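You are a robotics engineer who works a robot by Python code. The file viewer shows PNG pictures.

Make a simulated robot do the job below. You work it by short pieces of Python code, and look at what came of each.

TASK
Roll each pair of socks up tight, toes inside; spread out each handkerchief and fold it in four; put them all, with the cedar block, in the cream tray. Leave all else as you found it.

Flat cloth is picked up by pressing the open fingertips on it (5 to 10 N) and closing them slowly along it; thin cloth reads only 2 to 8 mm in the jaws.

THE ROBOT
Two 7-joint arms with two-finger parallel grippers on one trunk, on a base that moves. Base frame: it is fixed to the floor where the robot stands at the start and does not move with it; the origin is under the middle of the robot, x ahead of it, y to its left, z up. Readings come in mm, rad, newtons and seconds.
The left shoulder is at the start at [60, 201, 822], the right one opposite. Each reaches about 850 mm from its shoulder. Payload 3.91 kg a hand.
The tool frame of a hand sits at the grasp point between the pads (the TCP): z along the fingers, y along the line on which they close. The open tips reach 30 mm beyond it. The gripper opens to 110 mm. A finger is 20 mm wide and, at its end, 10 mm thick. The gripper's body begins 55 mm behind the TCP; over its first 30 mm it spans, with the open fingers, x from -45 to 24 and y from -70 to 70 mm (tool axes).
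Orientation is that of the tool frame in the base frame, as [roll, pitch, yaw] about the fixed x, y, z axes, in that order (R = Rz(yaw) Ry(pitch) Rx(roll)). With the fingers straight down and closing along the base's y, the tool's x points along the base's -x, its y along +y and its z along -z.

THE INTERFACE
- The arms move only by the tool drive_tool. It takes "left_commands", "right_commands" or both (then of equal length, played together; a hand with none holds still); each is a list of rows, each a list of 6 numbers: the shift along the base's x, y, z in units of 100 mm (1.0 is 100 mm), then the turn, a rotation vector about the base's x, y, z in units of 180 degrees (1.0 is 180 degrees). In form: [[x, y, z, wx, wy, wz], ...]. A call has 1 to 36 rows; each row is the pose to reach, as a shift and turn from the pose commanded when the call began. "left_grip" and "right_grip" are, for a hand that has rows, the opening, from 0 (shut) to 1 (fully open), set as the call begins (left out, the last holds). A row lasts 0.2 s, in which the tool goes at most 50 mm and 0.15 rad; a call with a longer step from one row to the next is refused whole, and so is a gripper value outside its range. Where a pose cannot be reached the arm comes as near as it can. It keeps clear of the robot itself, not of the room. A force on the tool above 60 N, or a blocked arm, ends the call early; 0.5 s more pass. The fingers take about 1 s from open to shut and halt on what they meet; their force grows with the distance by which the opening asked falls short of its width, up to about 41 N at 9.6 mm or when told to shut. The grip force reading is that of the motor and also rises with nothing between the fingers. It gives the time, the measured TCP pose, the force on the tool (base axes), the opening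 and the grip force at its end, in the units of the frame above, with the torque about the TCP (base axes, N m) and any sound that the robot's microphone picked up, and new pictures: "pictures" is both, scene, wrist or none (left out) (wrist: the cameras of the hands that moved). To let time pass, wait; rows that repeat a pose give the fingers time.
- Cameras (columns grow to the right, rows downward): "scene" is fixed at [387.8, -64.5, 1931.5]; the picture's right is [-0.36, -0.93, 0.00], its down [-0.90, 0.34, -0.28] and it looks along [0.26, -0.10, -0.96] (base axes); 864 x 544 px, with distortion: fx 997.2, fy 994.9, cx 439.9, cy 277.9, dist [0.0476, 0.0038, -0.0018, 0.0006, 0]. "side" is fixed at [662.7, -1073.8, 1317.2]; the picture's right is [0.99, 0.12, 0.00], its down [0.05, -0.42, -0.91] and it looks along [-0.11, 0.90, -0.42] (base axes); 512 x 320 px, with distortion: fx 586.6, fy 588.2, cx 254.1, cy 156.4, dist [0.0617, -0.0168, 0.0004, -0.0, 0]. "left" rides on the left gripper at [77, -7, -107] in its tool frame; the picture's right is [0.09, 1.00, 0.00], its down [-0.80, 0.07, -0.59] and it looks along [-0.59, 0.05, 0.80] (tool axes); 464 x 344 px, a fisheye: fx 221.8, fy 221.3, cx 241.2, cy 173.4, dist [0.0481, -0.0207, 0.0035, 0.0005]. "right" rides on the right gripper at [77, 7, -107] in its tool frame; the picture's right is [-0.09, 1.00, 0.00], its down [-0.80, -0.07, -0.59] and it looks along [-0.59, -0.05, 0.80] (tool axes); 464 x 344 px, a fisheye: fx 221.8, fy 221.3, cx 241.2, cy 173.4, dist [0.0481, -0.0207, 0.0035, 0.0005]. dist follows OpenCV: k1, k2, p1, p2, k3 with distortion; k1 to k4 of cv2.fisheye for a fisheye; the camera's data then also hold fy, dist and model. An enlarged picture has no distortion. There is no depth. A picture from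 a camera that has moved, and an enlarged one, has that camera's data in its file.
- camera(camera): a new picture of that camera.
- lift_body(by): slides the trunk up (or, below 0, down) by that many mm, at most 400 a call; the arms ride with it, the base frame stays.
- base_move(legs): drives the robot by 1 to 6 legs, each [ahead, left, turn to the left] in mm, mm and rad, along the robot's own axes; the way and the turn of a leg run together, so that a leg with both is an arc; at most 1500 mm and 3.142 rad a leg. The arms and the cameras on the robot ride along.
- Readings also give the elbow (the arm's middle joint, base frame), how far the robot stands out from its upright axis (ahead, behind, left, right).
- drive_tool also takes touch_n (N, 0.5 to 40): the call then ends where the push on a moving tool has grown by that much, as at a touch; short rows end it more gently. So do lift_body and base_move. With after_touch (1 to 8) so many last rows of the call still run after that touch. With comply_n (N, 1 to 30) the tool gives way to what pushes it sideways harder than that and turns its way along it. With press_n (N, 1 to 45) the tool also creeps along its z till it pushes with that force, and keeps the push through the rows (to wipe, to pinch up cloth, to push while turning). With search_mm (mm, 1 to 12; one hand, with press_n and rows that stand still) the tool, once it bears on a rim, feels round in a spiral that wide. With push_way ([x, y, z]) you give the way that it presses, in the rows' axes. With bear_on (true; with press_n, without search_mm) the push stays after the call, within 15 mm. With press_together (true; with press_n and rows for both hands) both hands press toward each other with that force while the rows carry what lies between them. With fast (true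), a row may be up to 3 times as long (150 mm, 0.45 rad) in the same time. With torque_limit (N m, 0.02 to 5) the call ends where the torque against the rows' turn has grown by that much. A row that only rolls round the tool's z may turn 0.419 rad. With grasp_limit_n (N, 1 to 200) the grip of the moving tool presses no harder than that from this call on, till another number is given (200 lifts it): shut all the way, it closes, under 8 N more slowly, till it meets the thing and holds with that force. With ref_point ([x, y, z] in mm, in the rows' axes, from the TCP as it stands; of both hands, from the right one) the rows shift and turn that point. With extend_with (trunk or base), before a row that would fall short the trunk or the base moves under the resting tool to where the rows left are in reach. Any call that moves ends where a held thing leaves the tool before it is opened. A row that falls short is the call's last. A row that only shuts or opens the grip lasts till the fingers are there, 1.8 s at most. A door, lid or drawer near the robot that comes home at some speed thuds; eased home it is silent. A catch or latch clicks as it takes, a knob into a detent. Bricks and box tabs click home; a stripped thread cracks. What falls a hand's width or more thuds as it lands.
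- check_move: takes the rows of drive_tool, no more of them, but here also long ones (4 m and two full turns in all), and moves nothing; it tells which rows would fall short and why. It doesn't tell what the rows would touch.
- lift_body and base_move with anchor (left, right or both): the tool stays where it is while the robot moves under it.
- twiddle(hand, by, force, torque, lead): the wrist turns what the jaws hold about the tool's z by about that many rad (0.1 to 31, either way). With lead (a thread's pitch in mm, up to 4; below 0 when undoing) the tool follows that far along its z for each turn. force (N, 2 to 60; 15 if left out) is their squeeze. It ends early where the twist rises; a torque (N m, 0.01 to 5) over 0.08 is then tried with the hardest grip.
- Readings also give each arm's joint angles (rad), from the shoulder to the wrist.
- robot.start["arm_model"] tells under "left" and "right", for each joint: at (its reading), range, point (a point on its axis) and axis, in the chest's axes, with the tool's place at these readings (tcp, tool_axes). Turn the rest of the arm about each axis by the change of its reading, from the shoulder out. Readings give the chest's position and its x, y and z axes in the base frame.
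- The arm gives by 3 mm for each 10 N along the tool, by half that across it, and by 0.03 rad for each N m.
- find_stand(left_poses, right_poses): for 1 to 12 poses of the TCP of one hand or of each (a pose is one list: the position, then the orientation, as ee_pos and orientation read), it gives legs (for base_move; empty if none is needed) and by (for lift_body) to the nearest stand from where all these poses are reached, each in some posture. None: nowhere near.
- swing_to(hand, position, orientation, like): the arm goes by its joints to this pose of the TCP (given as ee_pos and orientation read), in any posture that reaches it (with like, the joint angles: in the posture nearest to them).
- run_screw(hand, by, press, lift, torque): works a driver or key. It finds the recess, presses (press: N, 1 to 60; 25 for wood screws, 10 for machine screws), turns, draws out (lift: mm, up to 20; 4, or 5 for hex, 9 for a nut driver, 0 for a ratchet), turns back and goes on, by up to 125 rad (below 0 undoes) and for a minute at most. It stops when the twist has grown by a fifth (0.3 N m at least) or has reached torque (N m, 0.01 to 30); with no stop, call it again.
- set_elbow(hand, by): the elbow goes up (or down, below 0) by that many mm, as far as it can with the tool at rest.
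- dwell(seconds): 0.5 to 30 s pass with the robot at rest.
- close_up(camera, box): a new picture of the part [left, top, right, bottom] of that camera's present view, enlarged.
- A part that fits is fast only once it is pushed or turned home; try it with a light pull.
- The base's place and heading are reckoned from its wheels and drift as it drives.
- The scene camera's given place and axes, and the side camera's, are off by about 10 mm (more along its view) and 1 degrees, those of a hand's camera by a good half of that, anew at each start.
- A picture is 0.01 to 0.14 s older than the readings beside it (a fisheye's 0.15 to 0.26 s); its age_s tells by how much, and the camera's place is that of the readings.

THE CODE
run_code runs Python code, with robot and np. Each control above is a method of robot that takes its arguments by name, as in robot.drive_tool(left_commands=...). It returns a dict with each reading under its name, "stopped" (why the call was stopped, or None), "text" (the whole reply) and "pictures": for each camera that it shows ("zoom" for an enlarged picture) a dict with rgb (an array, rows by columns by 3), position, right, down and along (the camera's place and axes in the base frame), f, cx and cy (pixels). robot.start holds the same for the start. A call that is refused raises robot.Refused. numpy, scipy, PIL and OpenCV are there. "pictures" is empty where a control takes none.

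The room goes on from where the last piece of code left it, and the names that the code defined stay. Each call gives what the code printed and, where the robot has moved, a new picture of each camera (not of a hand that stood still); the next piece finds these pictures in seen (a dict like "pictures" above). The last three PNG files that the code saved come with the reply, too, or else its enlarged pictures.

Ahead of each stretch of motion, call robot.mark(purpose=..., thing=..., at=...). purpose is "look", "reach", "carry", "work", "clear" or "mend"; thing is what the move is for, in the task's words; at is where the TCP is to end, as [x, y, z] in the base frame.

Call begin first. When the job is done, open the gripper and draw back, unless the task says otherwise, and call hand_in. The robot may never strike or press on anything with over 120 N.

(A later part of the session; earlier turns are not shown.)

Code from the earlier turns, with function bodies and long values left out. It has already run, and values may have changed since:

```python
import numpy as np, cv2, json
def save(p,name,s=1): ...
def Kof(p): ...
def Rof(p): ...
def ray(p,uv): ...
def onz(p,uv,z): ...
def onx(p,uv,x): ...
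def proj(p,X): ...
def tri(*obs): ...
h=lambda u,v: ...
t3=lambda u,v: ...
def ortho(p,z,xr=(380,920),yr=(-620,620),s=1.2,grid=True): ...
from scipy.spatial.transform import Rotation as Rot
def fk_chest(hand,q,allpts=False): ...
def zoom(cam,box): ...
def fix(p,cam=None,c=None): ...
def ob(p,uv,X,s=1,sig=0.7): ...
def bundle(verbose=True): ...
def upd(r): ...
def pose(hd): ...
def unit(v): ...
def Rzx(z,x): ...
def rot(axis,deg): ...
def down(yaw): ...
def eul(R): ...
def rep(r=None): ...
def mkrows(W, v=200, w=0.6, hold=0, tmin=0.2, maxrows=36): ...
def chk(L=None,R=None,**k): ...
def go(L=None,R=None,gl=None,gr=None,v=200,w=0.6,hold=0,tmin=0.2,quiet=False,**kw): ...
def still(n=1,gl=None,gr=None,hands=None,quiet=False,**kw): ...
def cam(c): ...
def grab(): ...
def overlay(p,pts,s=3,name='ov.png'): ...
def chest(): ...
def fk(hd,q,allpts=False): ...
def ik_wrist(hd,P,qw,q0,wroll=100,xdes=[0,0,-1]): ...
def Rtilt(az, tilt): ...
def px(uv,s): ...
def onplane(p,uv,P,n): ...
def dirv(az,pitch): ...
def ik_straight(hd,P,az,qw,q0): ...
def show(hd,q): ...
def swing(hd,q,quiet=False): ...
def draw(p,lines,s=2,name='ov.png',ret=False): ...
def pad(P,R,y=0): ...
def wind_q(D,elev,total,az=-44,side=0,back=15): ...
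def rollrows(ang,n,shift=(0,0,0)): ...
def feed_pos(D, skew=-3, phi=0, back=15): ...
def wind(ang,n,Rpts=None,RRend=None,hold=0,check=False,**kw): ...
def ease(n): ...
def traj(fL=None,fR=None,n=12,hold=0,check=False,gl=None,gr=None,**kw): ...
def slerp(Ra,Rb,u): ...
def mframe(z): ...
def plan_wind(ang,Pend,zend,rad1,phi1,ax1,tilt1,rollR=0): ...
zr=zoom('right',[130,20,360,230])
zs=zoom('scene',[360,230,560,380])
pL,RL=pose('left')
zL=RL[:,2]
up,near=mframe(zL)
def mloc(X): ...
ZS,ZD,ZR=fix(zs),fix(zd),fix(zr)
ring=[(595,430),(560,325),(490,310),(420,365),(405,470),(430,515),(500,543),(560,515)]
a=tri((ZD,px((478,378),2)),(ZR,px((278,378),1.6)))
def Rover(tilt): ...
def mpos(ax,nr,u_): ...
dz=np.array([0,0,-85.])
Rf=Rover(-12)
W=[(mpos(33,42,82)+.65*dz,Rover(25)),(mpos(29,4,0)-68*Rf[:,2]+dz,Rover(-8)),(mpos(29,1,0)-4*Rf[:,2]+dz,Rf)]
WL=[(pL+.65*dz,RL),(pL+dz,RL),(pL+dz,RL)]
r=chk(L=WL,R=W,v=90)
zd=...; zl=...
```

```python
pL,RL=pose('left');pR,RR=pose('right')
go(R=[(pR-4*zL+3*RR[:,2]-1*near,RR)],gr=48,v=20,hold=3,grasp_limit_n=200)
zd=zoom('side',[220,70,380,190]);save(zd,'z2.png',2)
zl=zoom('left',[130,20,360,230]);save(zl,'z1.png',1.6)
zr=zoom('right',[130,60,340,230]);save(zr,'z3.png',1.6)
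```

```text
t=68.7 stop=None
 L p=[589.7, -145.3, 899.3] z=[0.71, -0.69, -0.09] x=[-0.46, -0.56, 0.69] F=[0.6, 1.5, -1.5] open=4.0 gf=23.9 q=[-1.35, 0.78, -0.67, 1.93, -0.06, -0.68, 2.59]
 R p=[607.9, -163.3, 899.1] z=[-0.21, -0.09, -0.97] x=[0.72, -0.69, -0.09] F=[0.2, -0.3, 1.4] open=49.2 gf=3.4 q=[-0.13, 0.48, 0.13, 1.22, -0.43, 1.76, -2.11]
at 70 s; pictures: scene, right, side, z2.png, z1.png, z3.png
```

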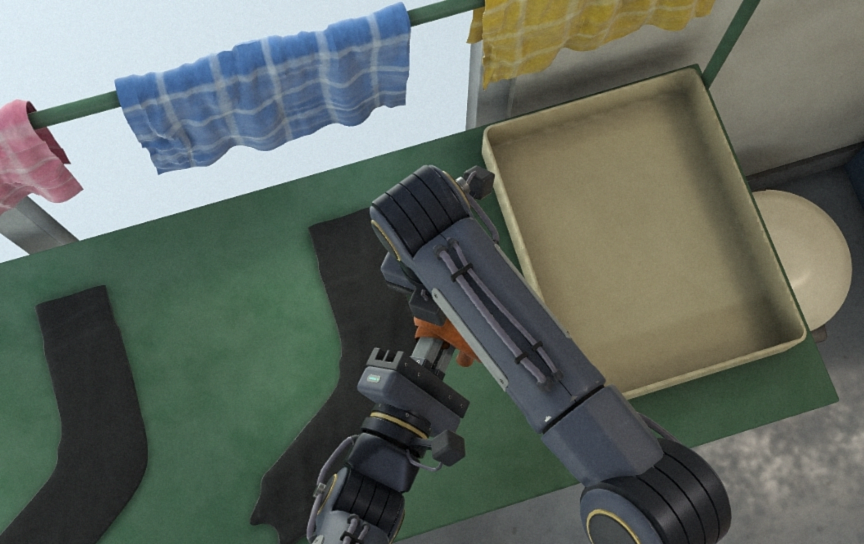

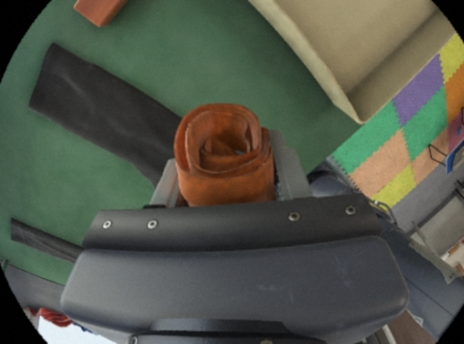

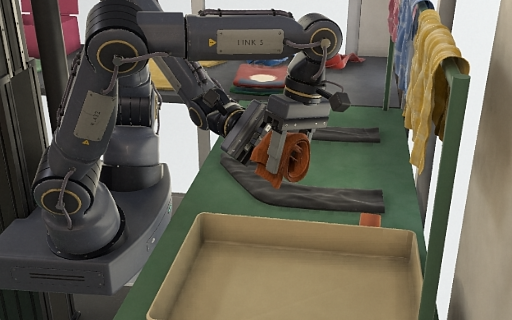

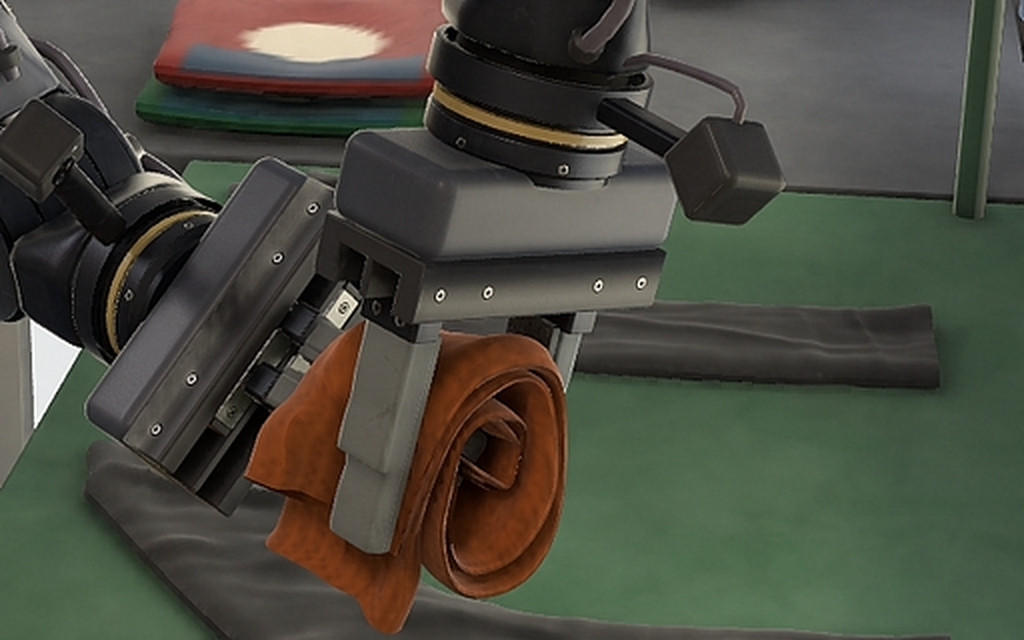

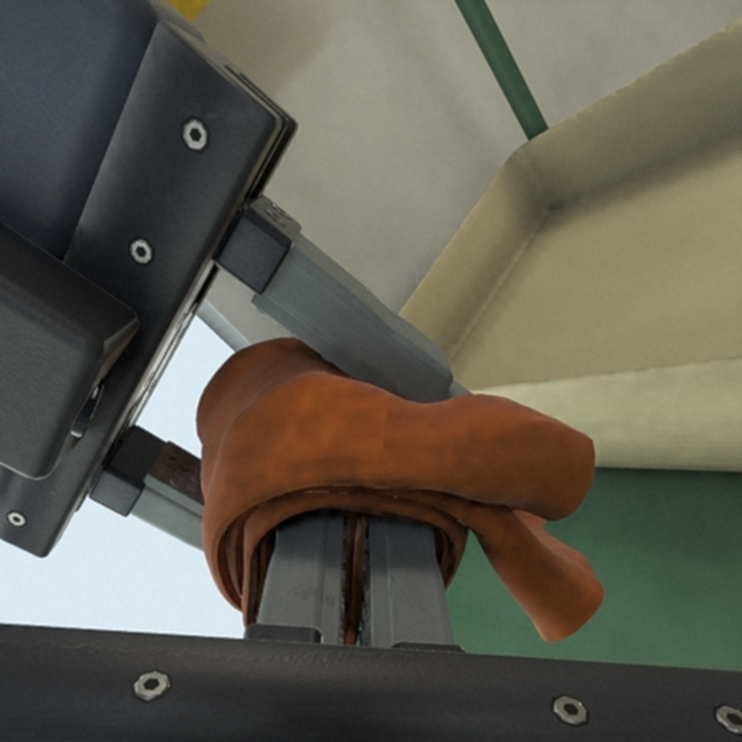

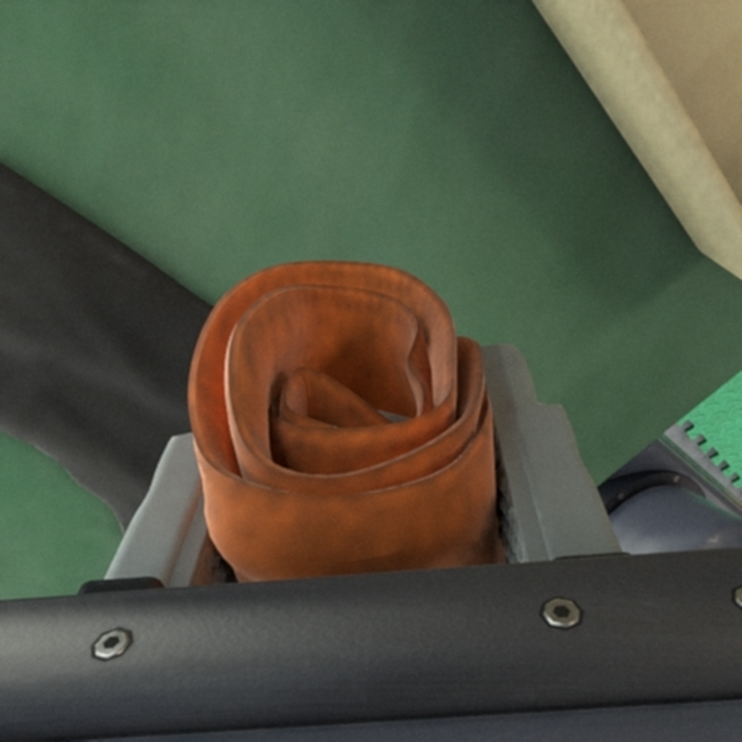

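```python
robot.mark(purpose='clear',thing='orange sock roll',at=(pL-80*zL).tolist())
RLb=RL@rot([0,0,1],18)
go(L=[(pL,RLb)],gl=8,w=0.5,quiet=True)
go(L=[(pL-20*zL,RLb)],v=25)
zd=zoom('side',[220,70,380,190]);save(zd,'z2.png',2)
zl=zoom('left',[130,20,360,230]);save(zl,'z1.png',1.6)
zr=zoom('right',[130,60,340,230]);save(zr,'z3.png',1.2)
```

```text
!! stopped in row 5 (right hand): the held thing left the tool; the commanded pose is now the measured one
t=73.4 stop=None
 L p=[575.1, -132.0, 901.7] z=[0.71, -0.69, -0.08] x=[-0.6, -0.67, 0.44] F=[0.7, 0.1, -0.5] open=7.6 gf=0.0 q=[-1.45, 0.78, -0.78, 2.0, -0.1, -0.7, 2.36]
 R p=[608.0, -162.7, 899.0] z=[-0.2, -0.09, -0.97] x=[0.72, -0.69, -0.09] F=[0.0, 0.6, 0.2] open=47.9 gf=0.3 q=[-0.13, 0.48, 0.13, 1.22, -0.43, 1.76, -2.11]
at 74 s; pictures: scene, left, side, z2.png, z1.png, z3.png
```

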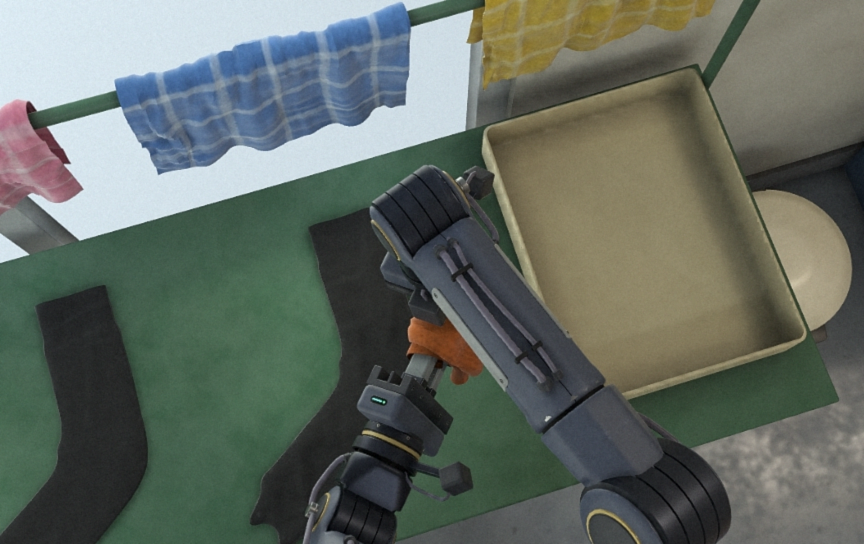

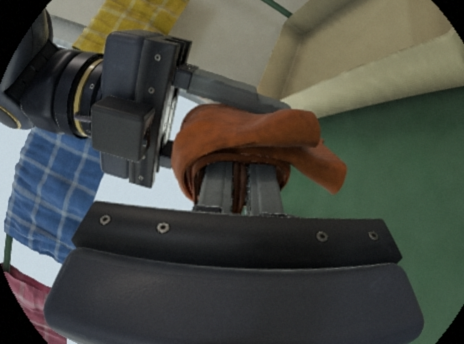

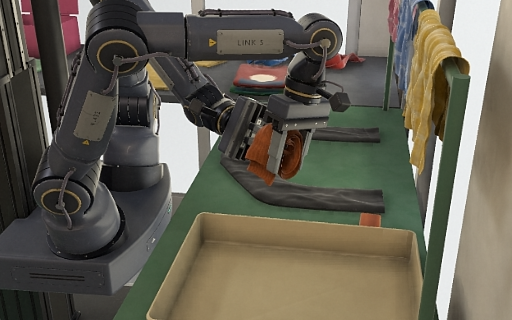

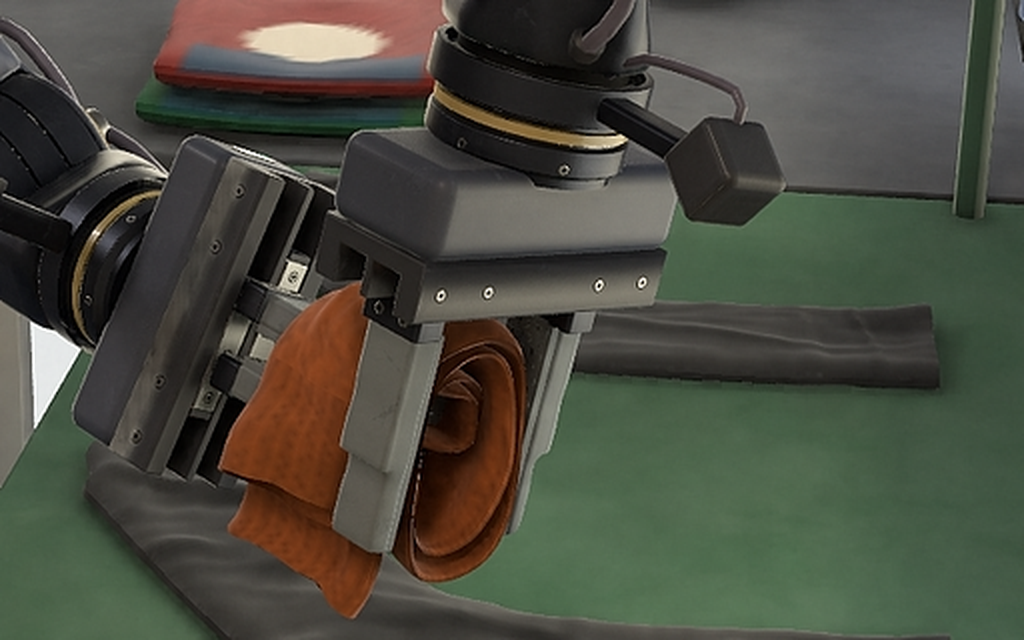

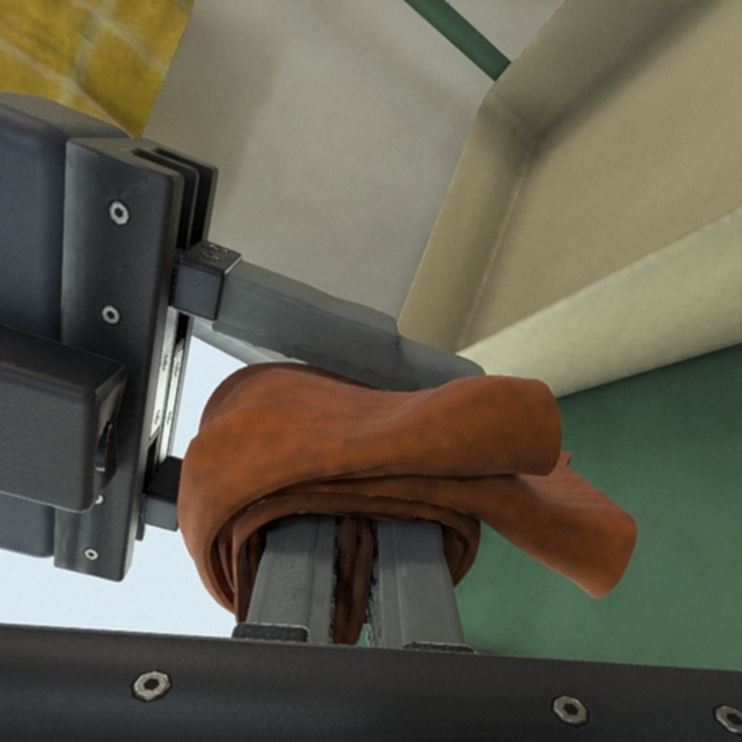

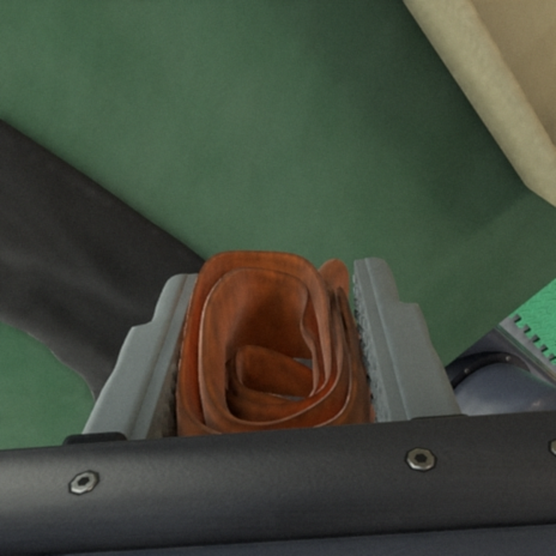

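```python
pL,RL=pose('left');pR,RR=pose('right');zL=RL[:,2];up,near=mframe(zL)
robot.mark(purpose='mend',thing='orange sock roll',at=mpos(41,0,0).tolist())
Rf=Rover(-8)
go(R=[(mpos(43,1,0)+1*Rf[:,2],Rf)],gr=86,v=30,hold=1,quiet=True)
go(L=[(pL,RL@rot([0,0,1],36))],R=[(mpos(41,0,0)+1*Rf[:,2],Rf)],w=0.7,quiet=True)
still(4,gr=0,grasp_limit_n=12)
zd=zoom('side',[220,70,380,190]);save(zd,'z2.png',2)
zl=zoom('left',[130,20,360,230]);save(zl,'z1.png',1.2)
zr=zoom('right',[130,60,340,230]);save(zr,'z3.png',1.2)
```

```text
t=81.3 stop=None
 L p=[575.3, -131.7, 901.5] z=[0.71, -0.7, -0.08] x=[-0.7, -0.7, -0.17] F=[1.1, 1.1, -0.1] open=7.6 gf=0.0 q=[-1.56, 0.88, -0.96, 2.0, -0.18, -0.72, 1.95]
 R p=[604.2, -161.5, 897.2] z=[-0.15, -0.04, -0.99] x=[0.71, -0.69, -0.08] F=[-0.4, -0.3, 0.1] open=34.3 gf=9.8 q=[-0.11, 0.43, 0.14, 1.28, -0.39, 1.68, -2.1]
at 81 s; pictures: scene, right, left, side, z2.png, z1.png, z3.png
```

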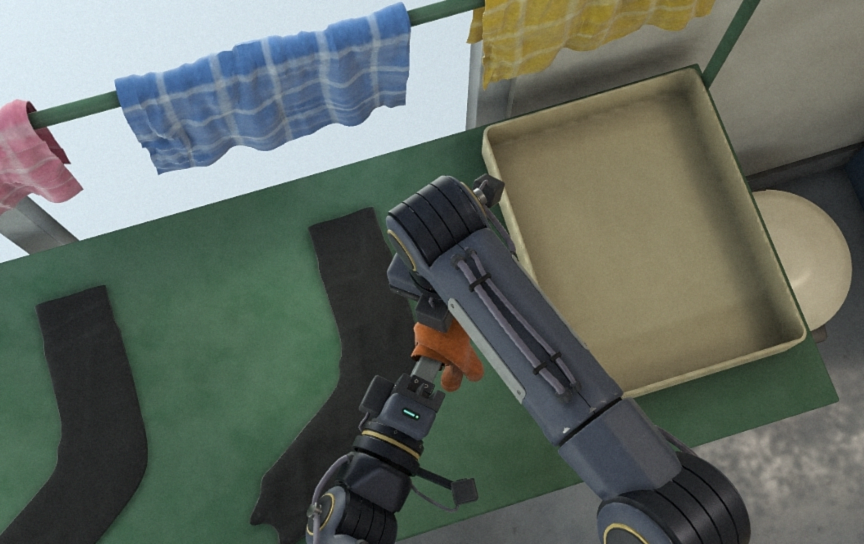

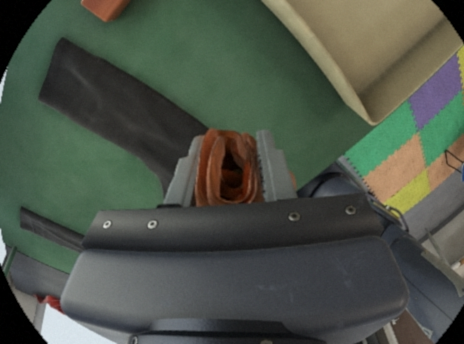

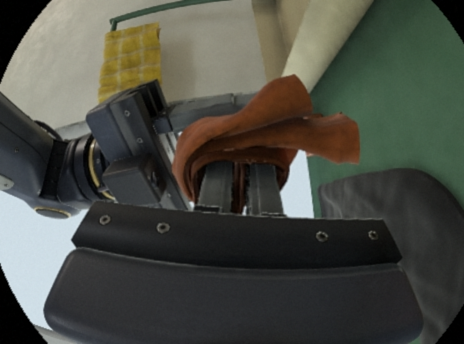

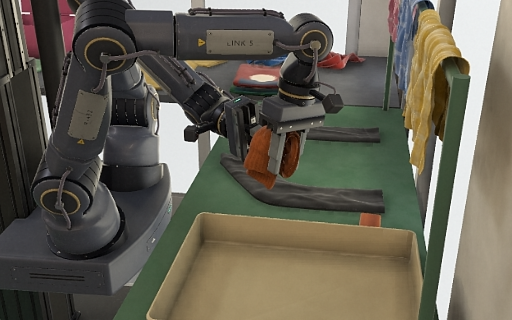

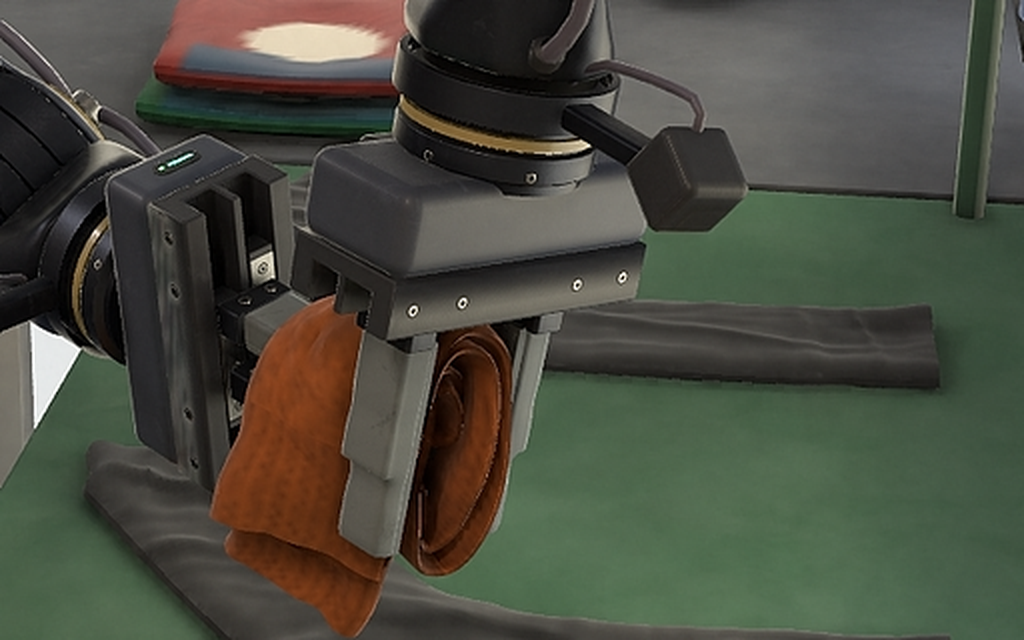

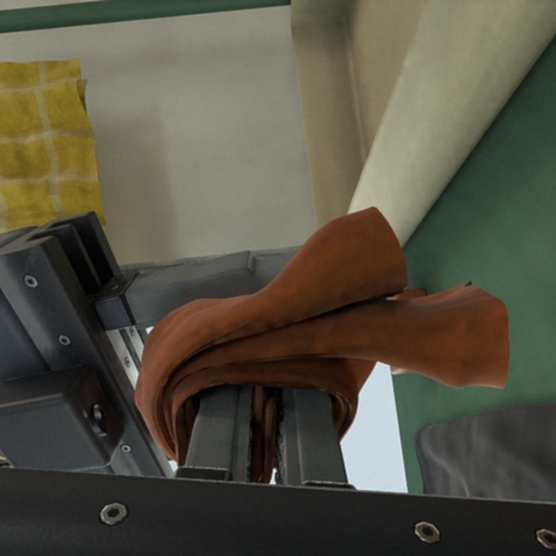

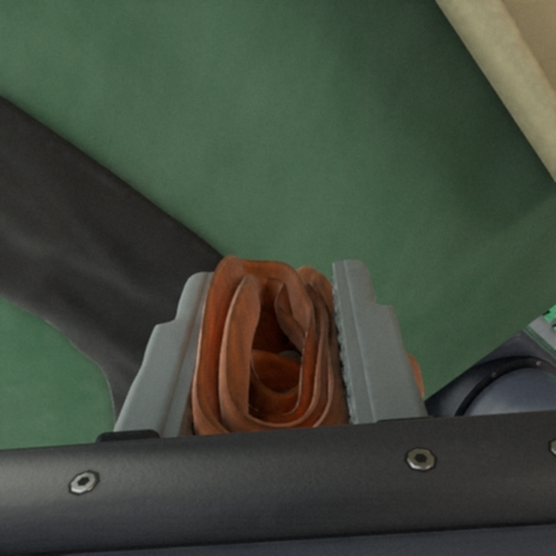

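```python
pL,RL=pose('left')
robot.mark(purpose='clear',thing='orange sock roll',at=(pL-80*zL).tolist())
go(L=[(pL-9*zL,RL)],v=8,hold=2)
zl=zoom('left',[130,20,360,230]);save(zl,'z1.png',1.2)
zr=zoom('right',[130,60,340,230]);save(zr,'z3.png',1.2)
```

```text
t=84.0 stop=None
 L p=[568.2, -125.1, 902.0] z=[0.71, -0.7, -0.09] x=[-0.7, -0.69, -0.17] F=[-1.0, 0.8, 0.0] open=7.6 gf=0.1 q=[-1.58, 0.86, -0.96, 2.03, -0.18, -0.73, 1.94]
 R p=[604.4, -161.6, 897.0] z=[-0.16, -0.04, -0.99] x=[0.71, -0.69, -0.09] F=[2.2, 0.2, 0.3] open=13.9 gf=2.8 q=[-0.11, 0.43, 0.14, 1.28, -0.39, 1.69, -2.1]
at 85 s; pictures: scene, right, left, side, z1.png, z3.png
```

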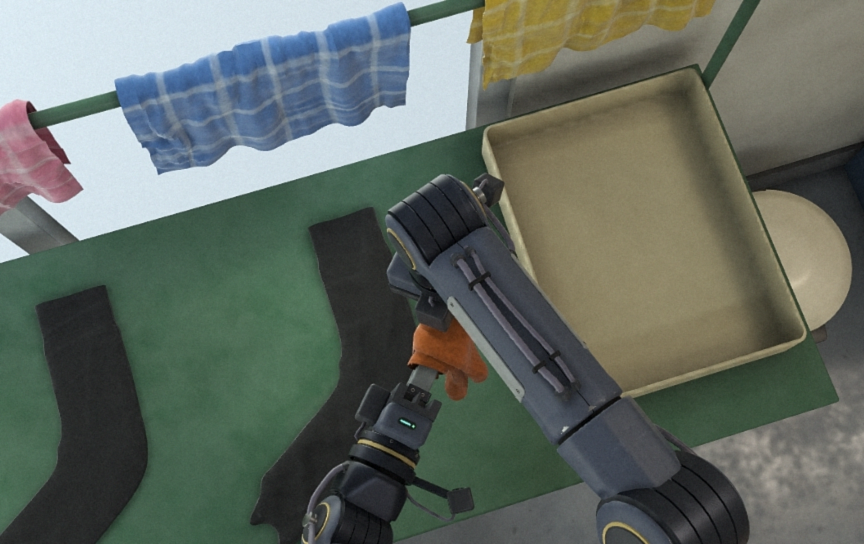

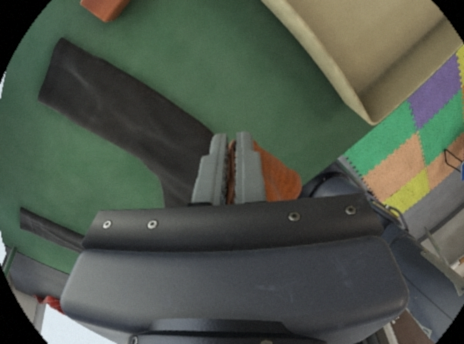

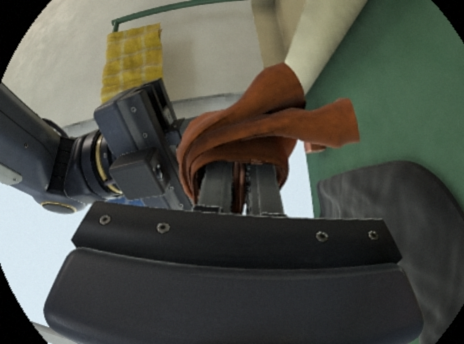

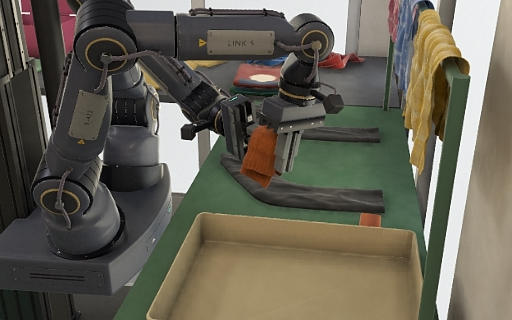

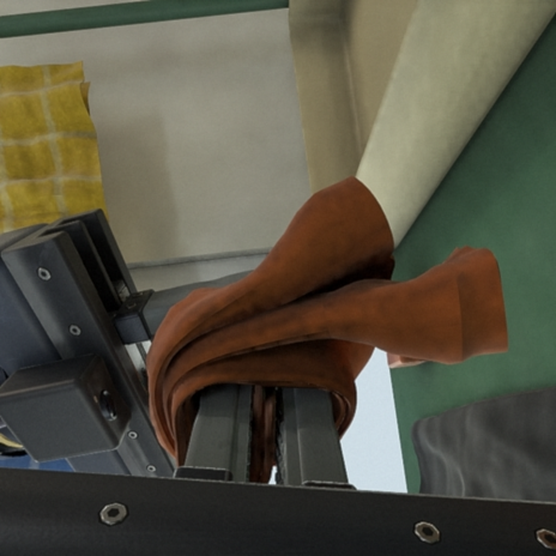

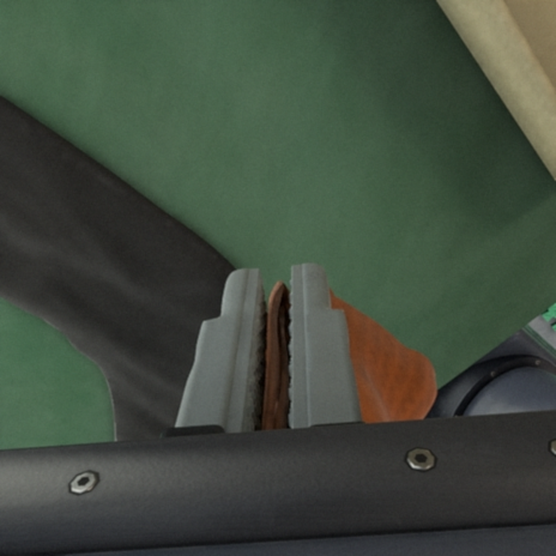

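```python
pL,RL=pose('left');pR,RR=pose('right');zL=RL[:,2];up,near=mframe(zL)
pl=cam('left');PL=fix(pl)
for nm,uv in(('wrap on upper finger',(218,163)),('wrap on lower finger',(262,163))):
    print(nm,mloc(onplane(PL,uv,pL+RL[:,0]*11,RL[:,0])))
def Rlean(tilt,lean): return Rot.from_rotvec(np.cross(up,zL)*np.radians(lean)).as_matrix()@Rover(tilt)
print('L y axis in mframe',mloc(pL+100*RL[:,1]))
for lean,upz in((12,18),(20,14),(28,12)):
    Rs=Rlean(10,lean)
    W=[(mpos(45,3,50),Rover(0)),(mpos(10,10,75),Rlean(8,lean/2)),(mpos(-33,0,0)-60*Rs[:,2],Rs),(mpos(-35,0,0)-upz*Rs[:,2],Rs)]
    print(lean,Rs[:,2].round(2));chk(R=W,v=90)
```

```text
wrap on upper finger [-8. 13. 10.]
wrap on lower finger [ -5.   9. -14.]
L y axis in mframe [  0. -17. -98.]
12 [-0.08  0.32 -0.94]
11 rows: every row is in reach
20 [-0.18  0.41 -0.89]
11 rows: every row is in reach
28 [-0.26  0.5  -0.83]
12 rows: every row is in reach
at 88 s; pictures: scene, side
```

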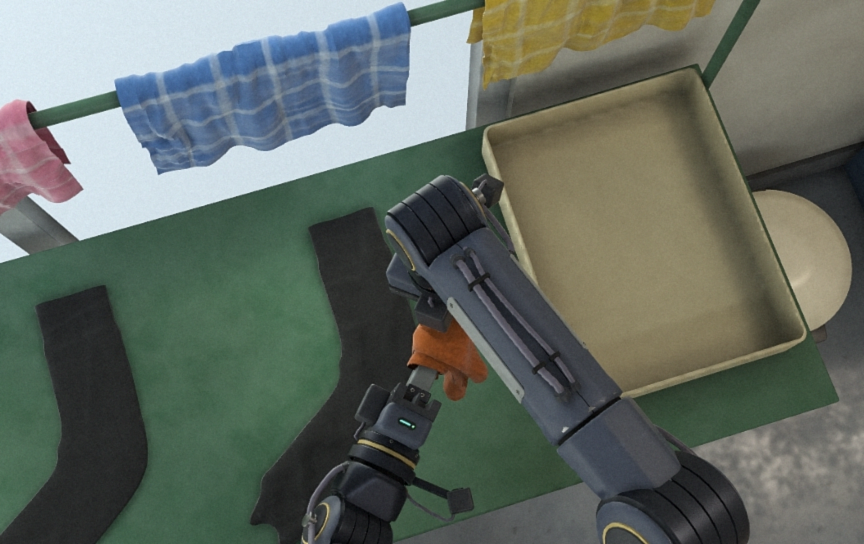

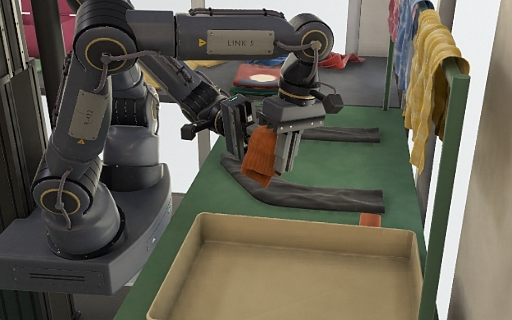

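```python
zs=zoom('scene',[375,315,505,410])
lines=[[mpos(a,-25,19),mpos(a,25,19)] for a in(-55,-40,-20,0,30)]
draw(zs,lines,1.3,'z1.png')
```

```text
at 91 s; pictures: z1.png
```

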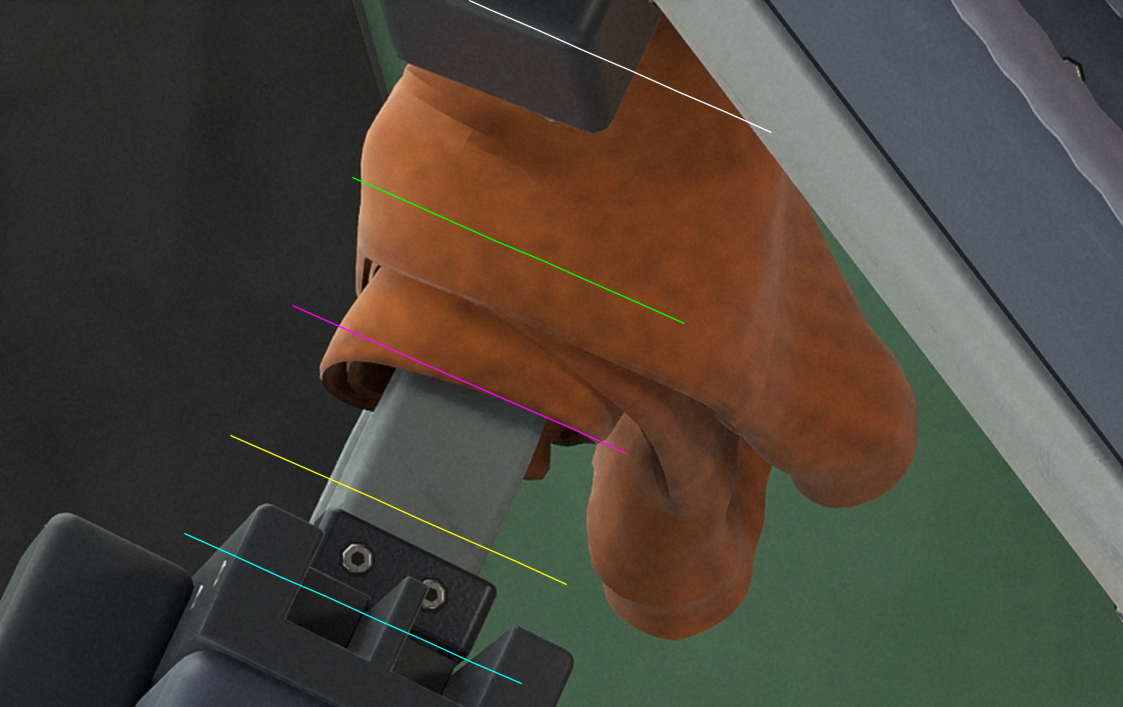

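```python
Rs=Rlean(10,10)
robot.mark(purpose='mend',thing='orange sock roll',at=(mpos(-38,0,0)-21*Rs[:,2]).tolist())
go(R=[(pR+3*zL,RR)],gr=60,v=20,tmin=0.4,quiet=True,grasp_limit_n=200)
W=[(mpos(50,3,65),Rover(0)),(mpos(10,12,88),Rlean(8,5)),(mpos(-38,0,0)-58*Rs[:,2],Rs)]
r=chk(R=W+[(mpos(-38,0,0)-21*Rs[:,2],Rs)],v=90)
go(R=W[:1],v=110,quiet=True)
go(R=W[1:],v=110,gr=32)
zs=zoom('scene',[375,315,505,410])
zl=zoom('left',[130,60,360,260]);save(zl,'z1.png',1.6)
zd=zoom('side',[200,70,360,190]);save(zd,'z2.png',2)
```

```text
13 rows: every row is in reach
t=95.7 stop=None
 L p=[568.9, -125.5, 901.9] z=[0.71, -0.69, -0.09] x=[-0.7, -0.7, -0.17] F=[0.2, 0.3, -0.4] open=7.6 gf=0.0 q=[-1.58, 0.86, -0.96, 2.03, -0.18, -0.73, 1.94]
 R p=[544.6, -116.5, 959.8] z=[-0.05, 0.3, -0.95] x=[0.69, -0.68, -0.25] F=[0.3, -0.2, 0.3] open=32.0 gf=0.1 q=[-0.06, 0.18, 0.21, 1.43, -0.07, 1.61, -2.06]
at 97 s; pictures: scene, right, side, z1.png, z2.png
```

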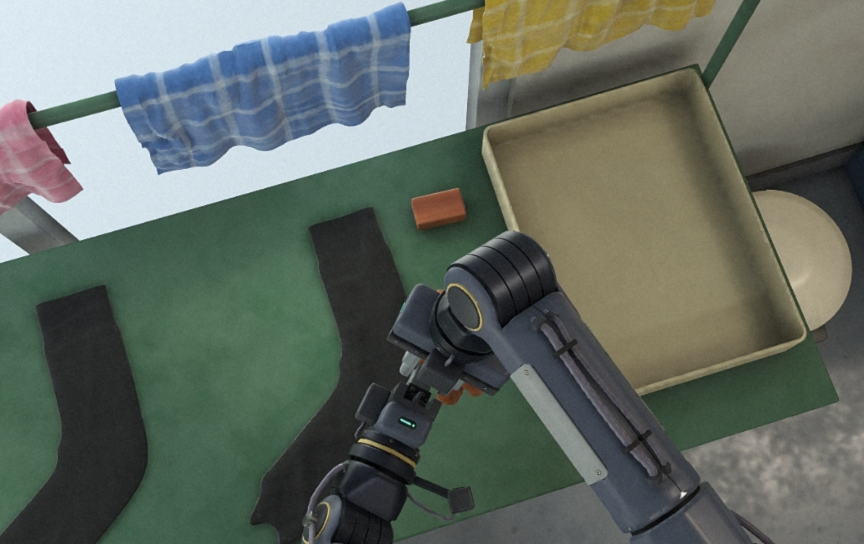

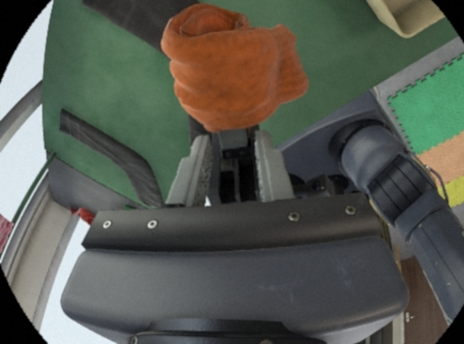

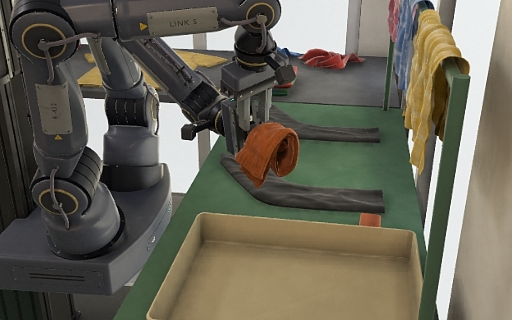

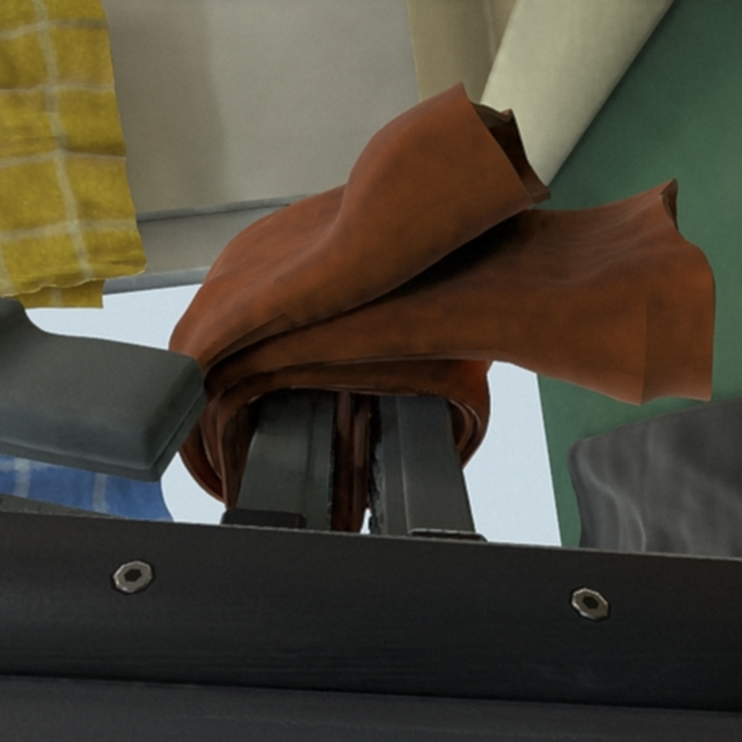

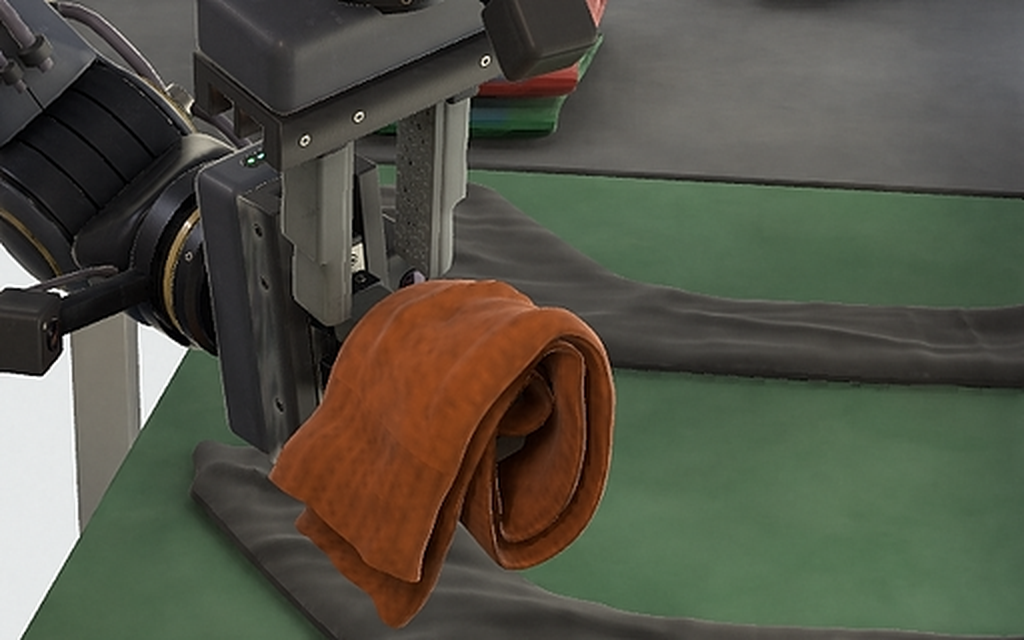

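```python
r=go(R=[(mpos(-38,0,0)-21*Rs[:,2],Rs)],v=40,touch_n=4)
if not r['stopped']:
    pL,RL=pose('left')
    go(L=[(pL-28*zL,RL)],v=22,touch_n=15)
zl=zoom('left',[130,60,360,260]);save(zl,'z1.png',1.6)
zd=zoom('side',[200,70,360,190]);save(zd,'z2.png',2)
```

```text
t=100.3 stop=None
 L p=[568.8, -125.4, 902.0] z=[0.71, -0.69, -0.09] x=[-0.7, -0.7, -0.17] F=[0.4, 0.5, -0.4] open=7.6 gf=0.0 q=[-1.58, 0.86, -0.96, 2.03, -0.18, -0.73, 1.94]
 R p=[542.2, -104.6, 925.5] z=[-0.06, 0.3, -0.95] x=[0.69, -0.68, -0.26] F=[0.0, -0.2, 0.4] open=32.0 gf=0.1 q=[-0.06, 0.18, 0.21, 1.53, -0.06, 1.5, -2.06]
t=102.4 stop=None
 L p=[550.1, -106.7, 904.0] z=[0.71, -0.7, -0.09] x=[-0.7, -0.69, -0.17] F=[4.2, -3.4, -1.5] open=7.6 gf=0.1 q=[-1.6, 0.76, -0.94, 2.12, -0.16, -0.74, 1.84]
 R p=[541.0, -102.8, 925.6] z=[-0.07, 0.31, -0.95] x=[0.69, -0.67, -0.27] F=[-3.7, 3.7, 1.7] open=32.0 gf=1.0 q=[-0.06, 0.18, 0.21, 1.53, -0.06, 1.5, -2.06]
at 103 s; pictures: scene, right, left, side, z1.png, z2.png
```

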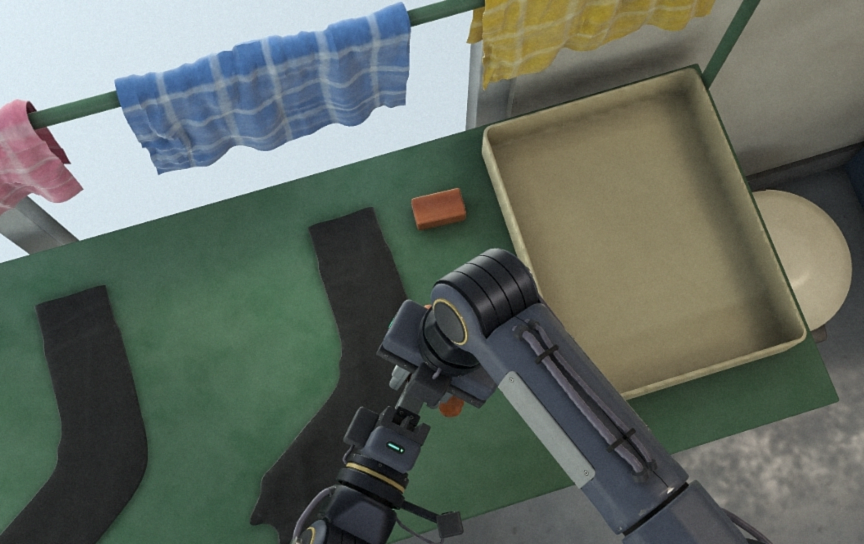

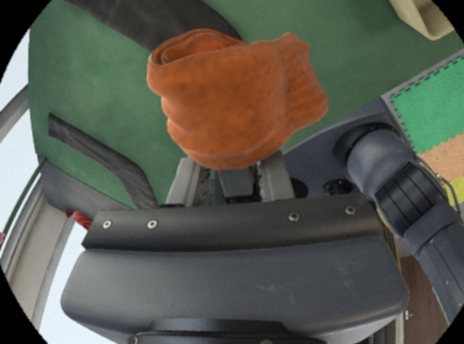

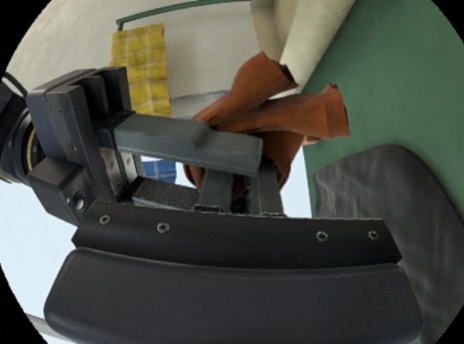

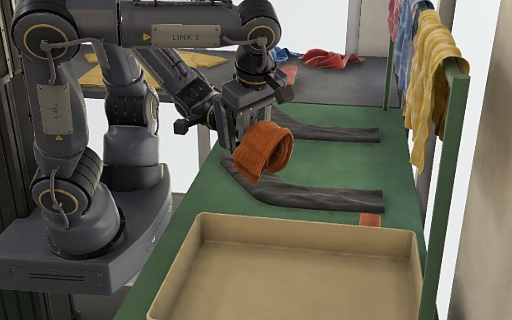

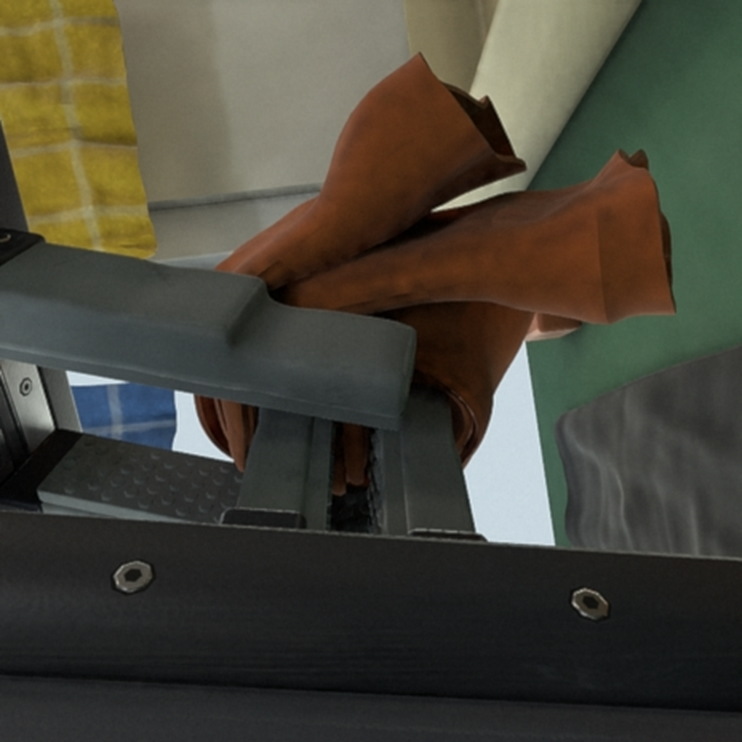

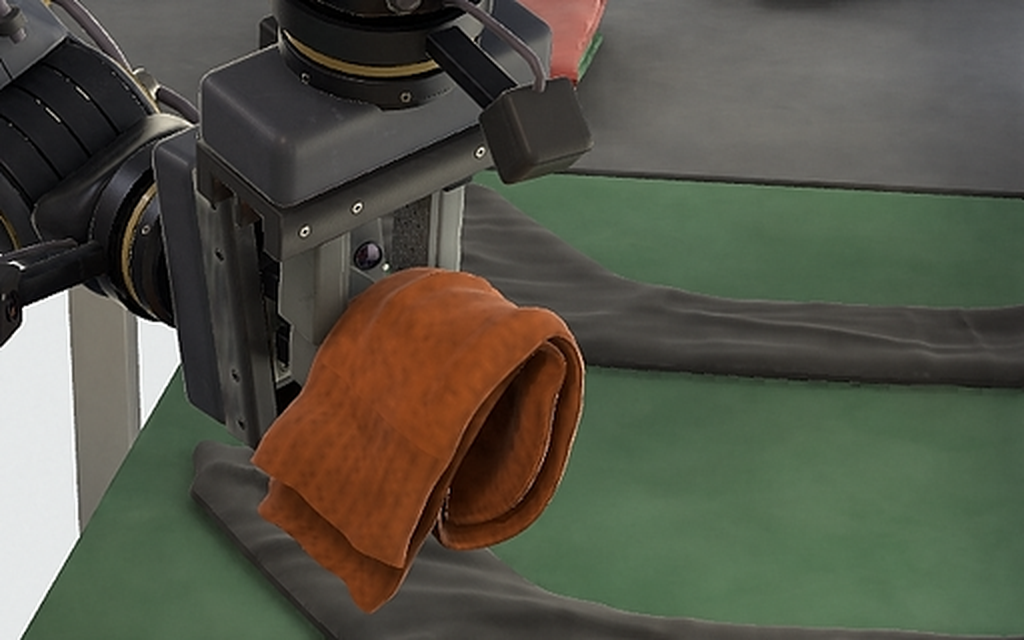

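```python
still(1,gl=15)
still(1,gl=7)
zl=zoom('left',[130,60,360,260]);save(zl,'z1.png',1.6)
zd=zoom('side',[200,70,360,190]);save(zd,'z2.png',2)
```

```text
t=107.2 stop=None
 L p=[552.0, -108.9, 903.6] z=[0.71, -0.69, -0.09] x=[-0.7, -0.7, -0.17] F=[1.6, -0.7, -1.9] open=13.9 gf=0.0 q=[-1.6, 0.77, -0.94, 2.11, -0.15, -0.73, 1.84]
 R p=[542.4, -104.7, 926.3] z=[-0.07, 0.3, -0.95] x=[0.69, -0.67, -0.26] F=[-1.5, 1.2, 2.1] open=32.0 gf=0.8 q=[-0.05, 0.18, 0.21, 1.53, -0.06, 1.5, -2.06]
t=108.7 stop=None
 L p=[551.6, -109.2, 904.5] z=[0.71, -0.7, -0.09] x=[-0.7, -0.69, -0.18] F=[1.3, 0.0, -0.8] open=6.9 gf=0.4 q=[-1.6, 0.76, -0.94, 2.1, -0.15, -0.73, 1.84]
 R p=[542.4, -104.9, 925.9] z=[-0.07, 0.3, -0.95] x=[0.69, -0.67, -0.26] F=[-0.9, 0.2, 1.1] open=32.0 gf=0.6 q=[-0.05, 0.18, 0.21, 1.53, -0.06, 1.5, -2.06]
at 110 s; pictures: scene, side, z1.png, z2.png
```

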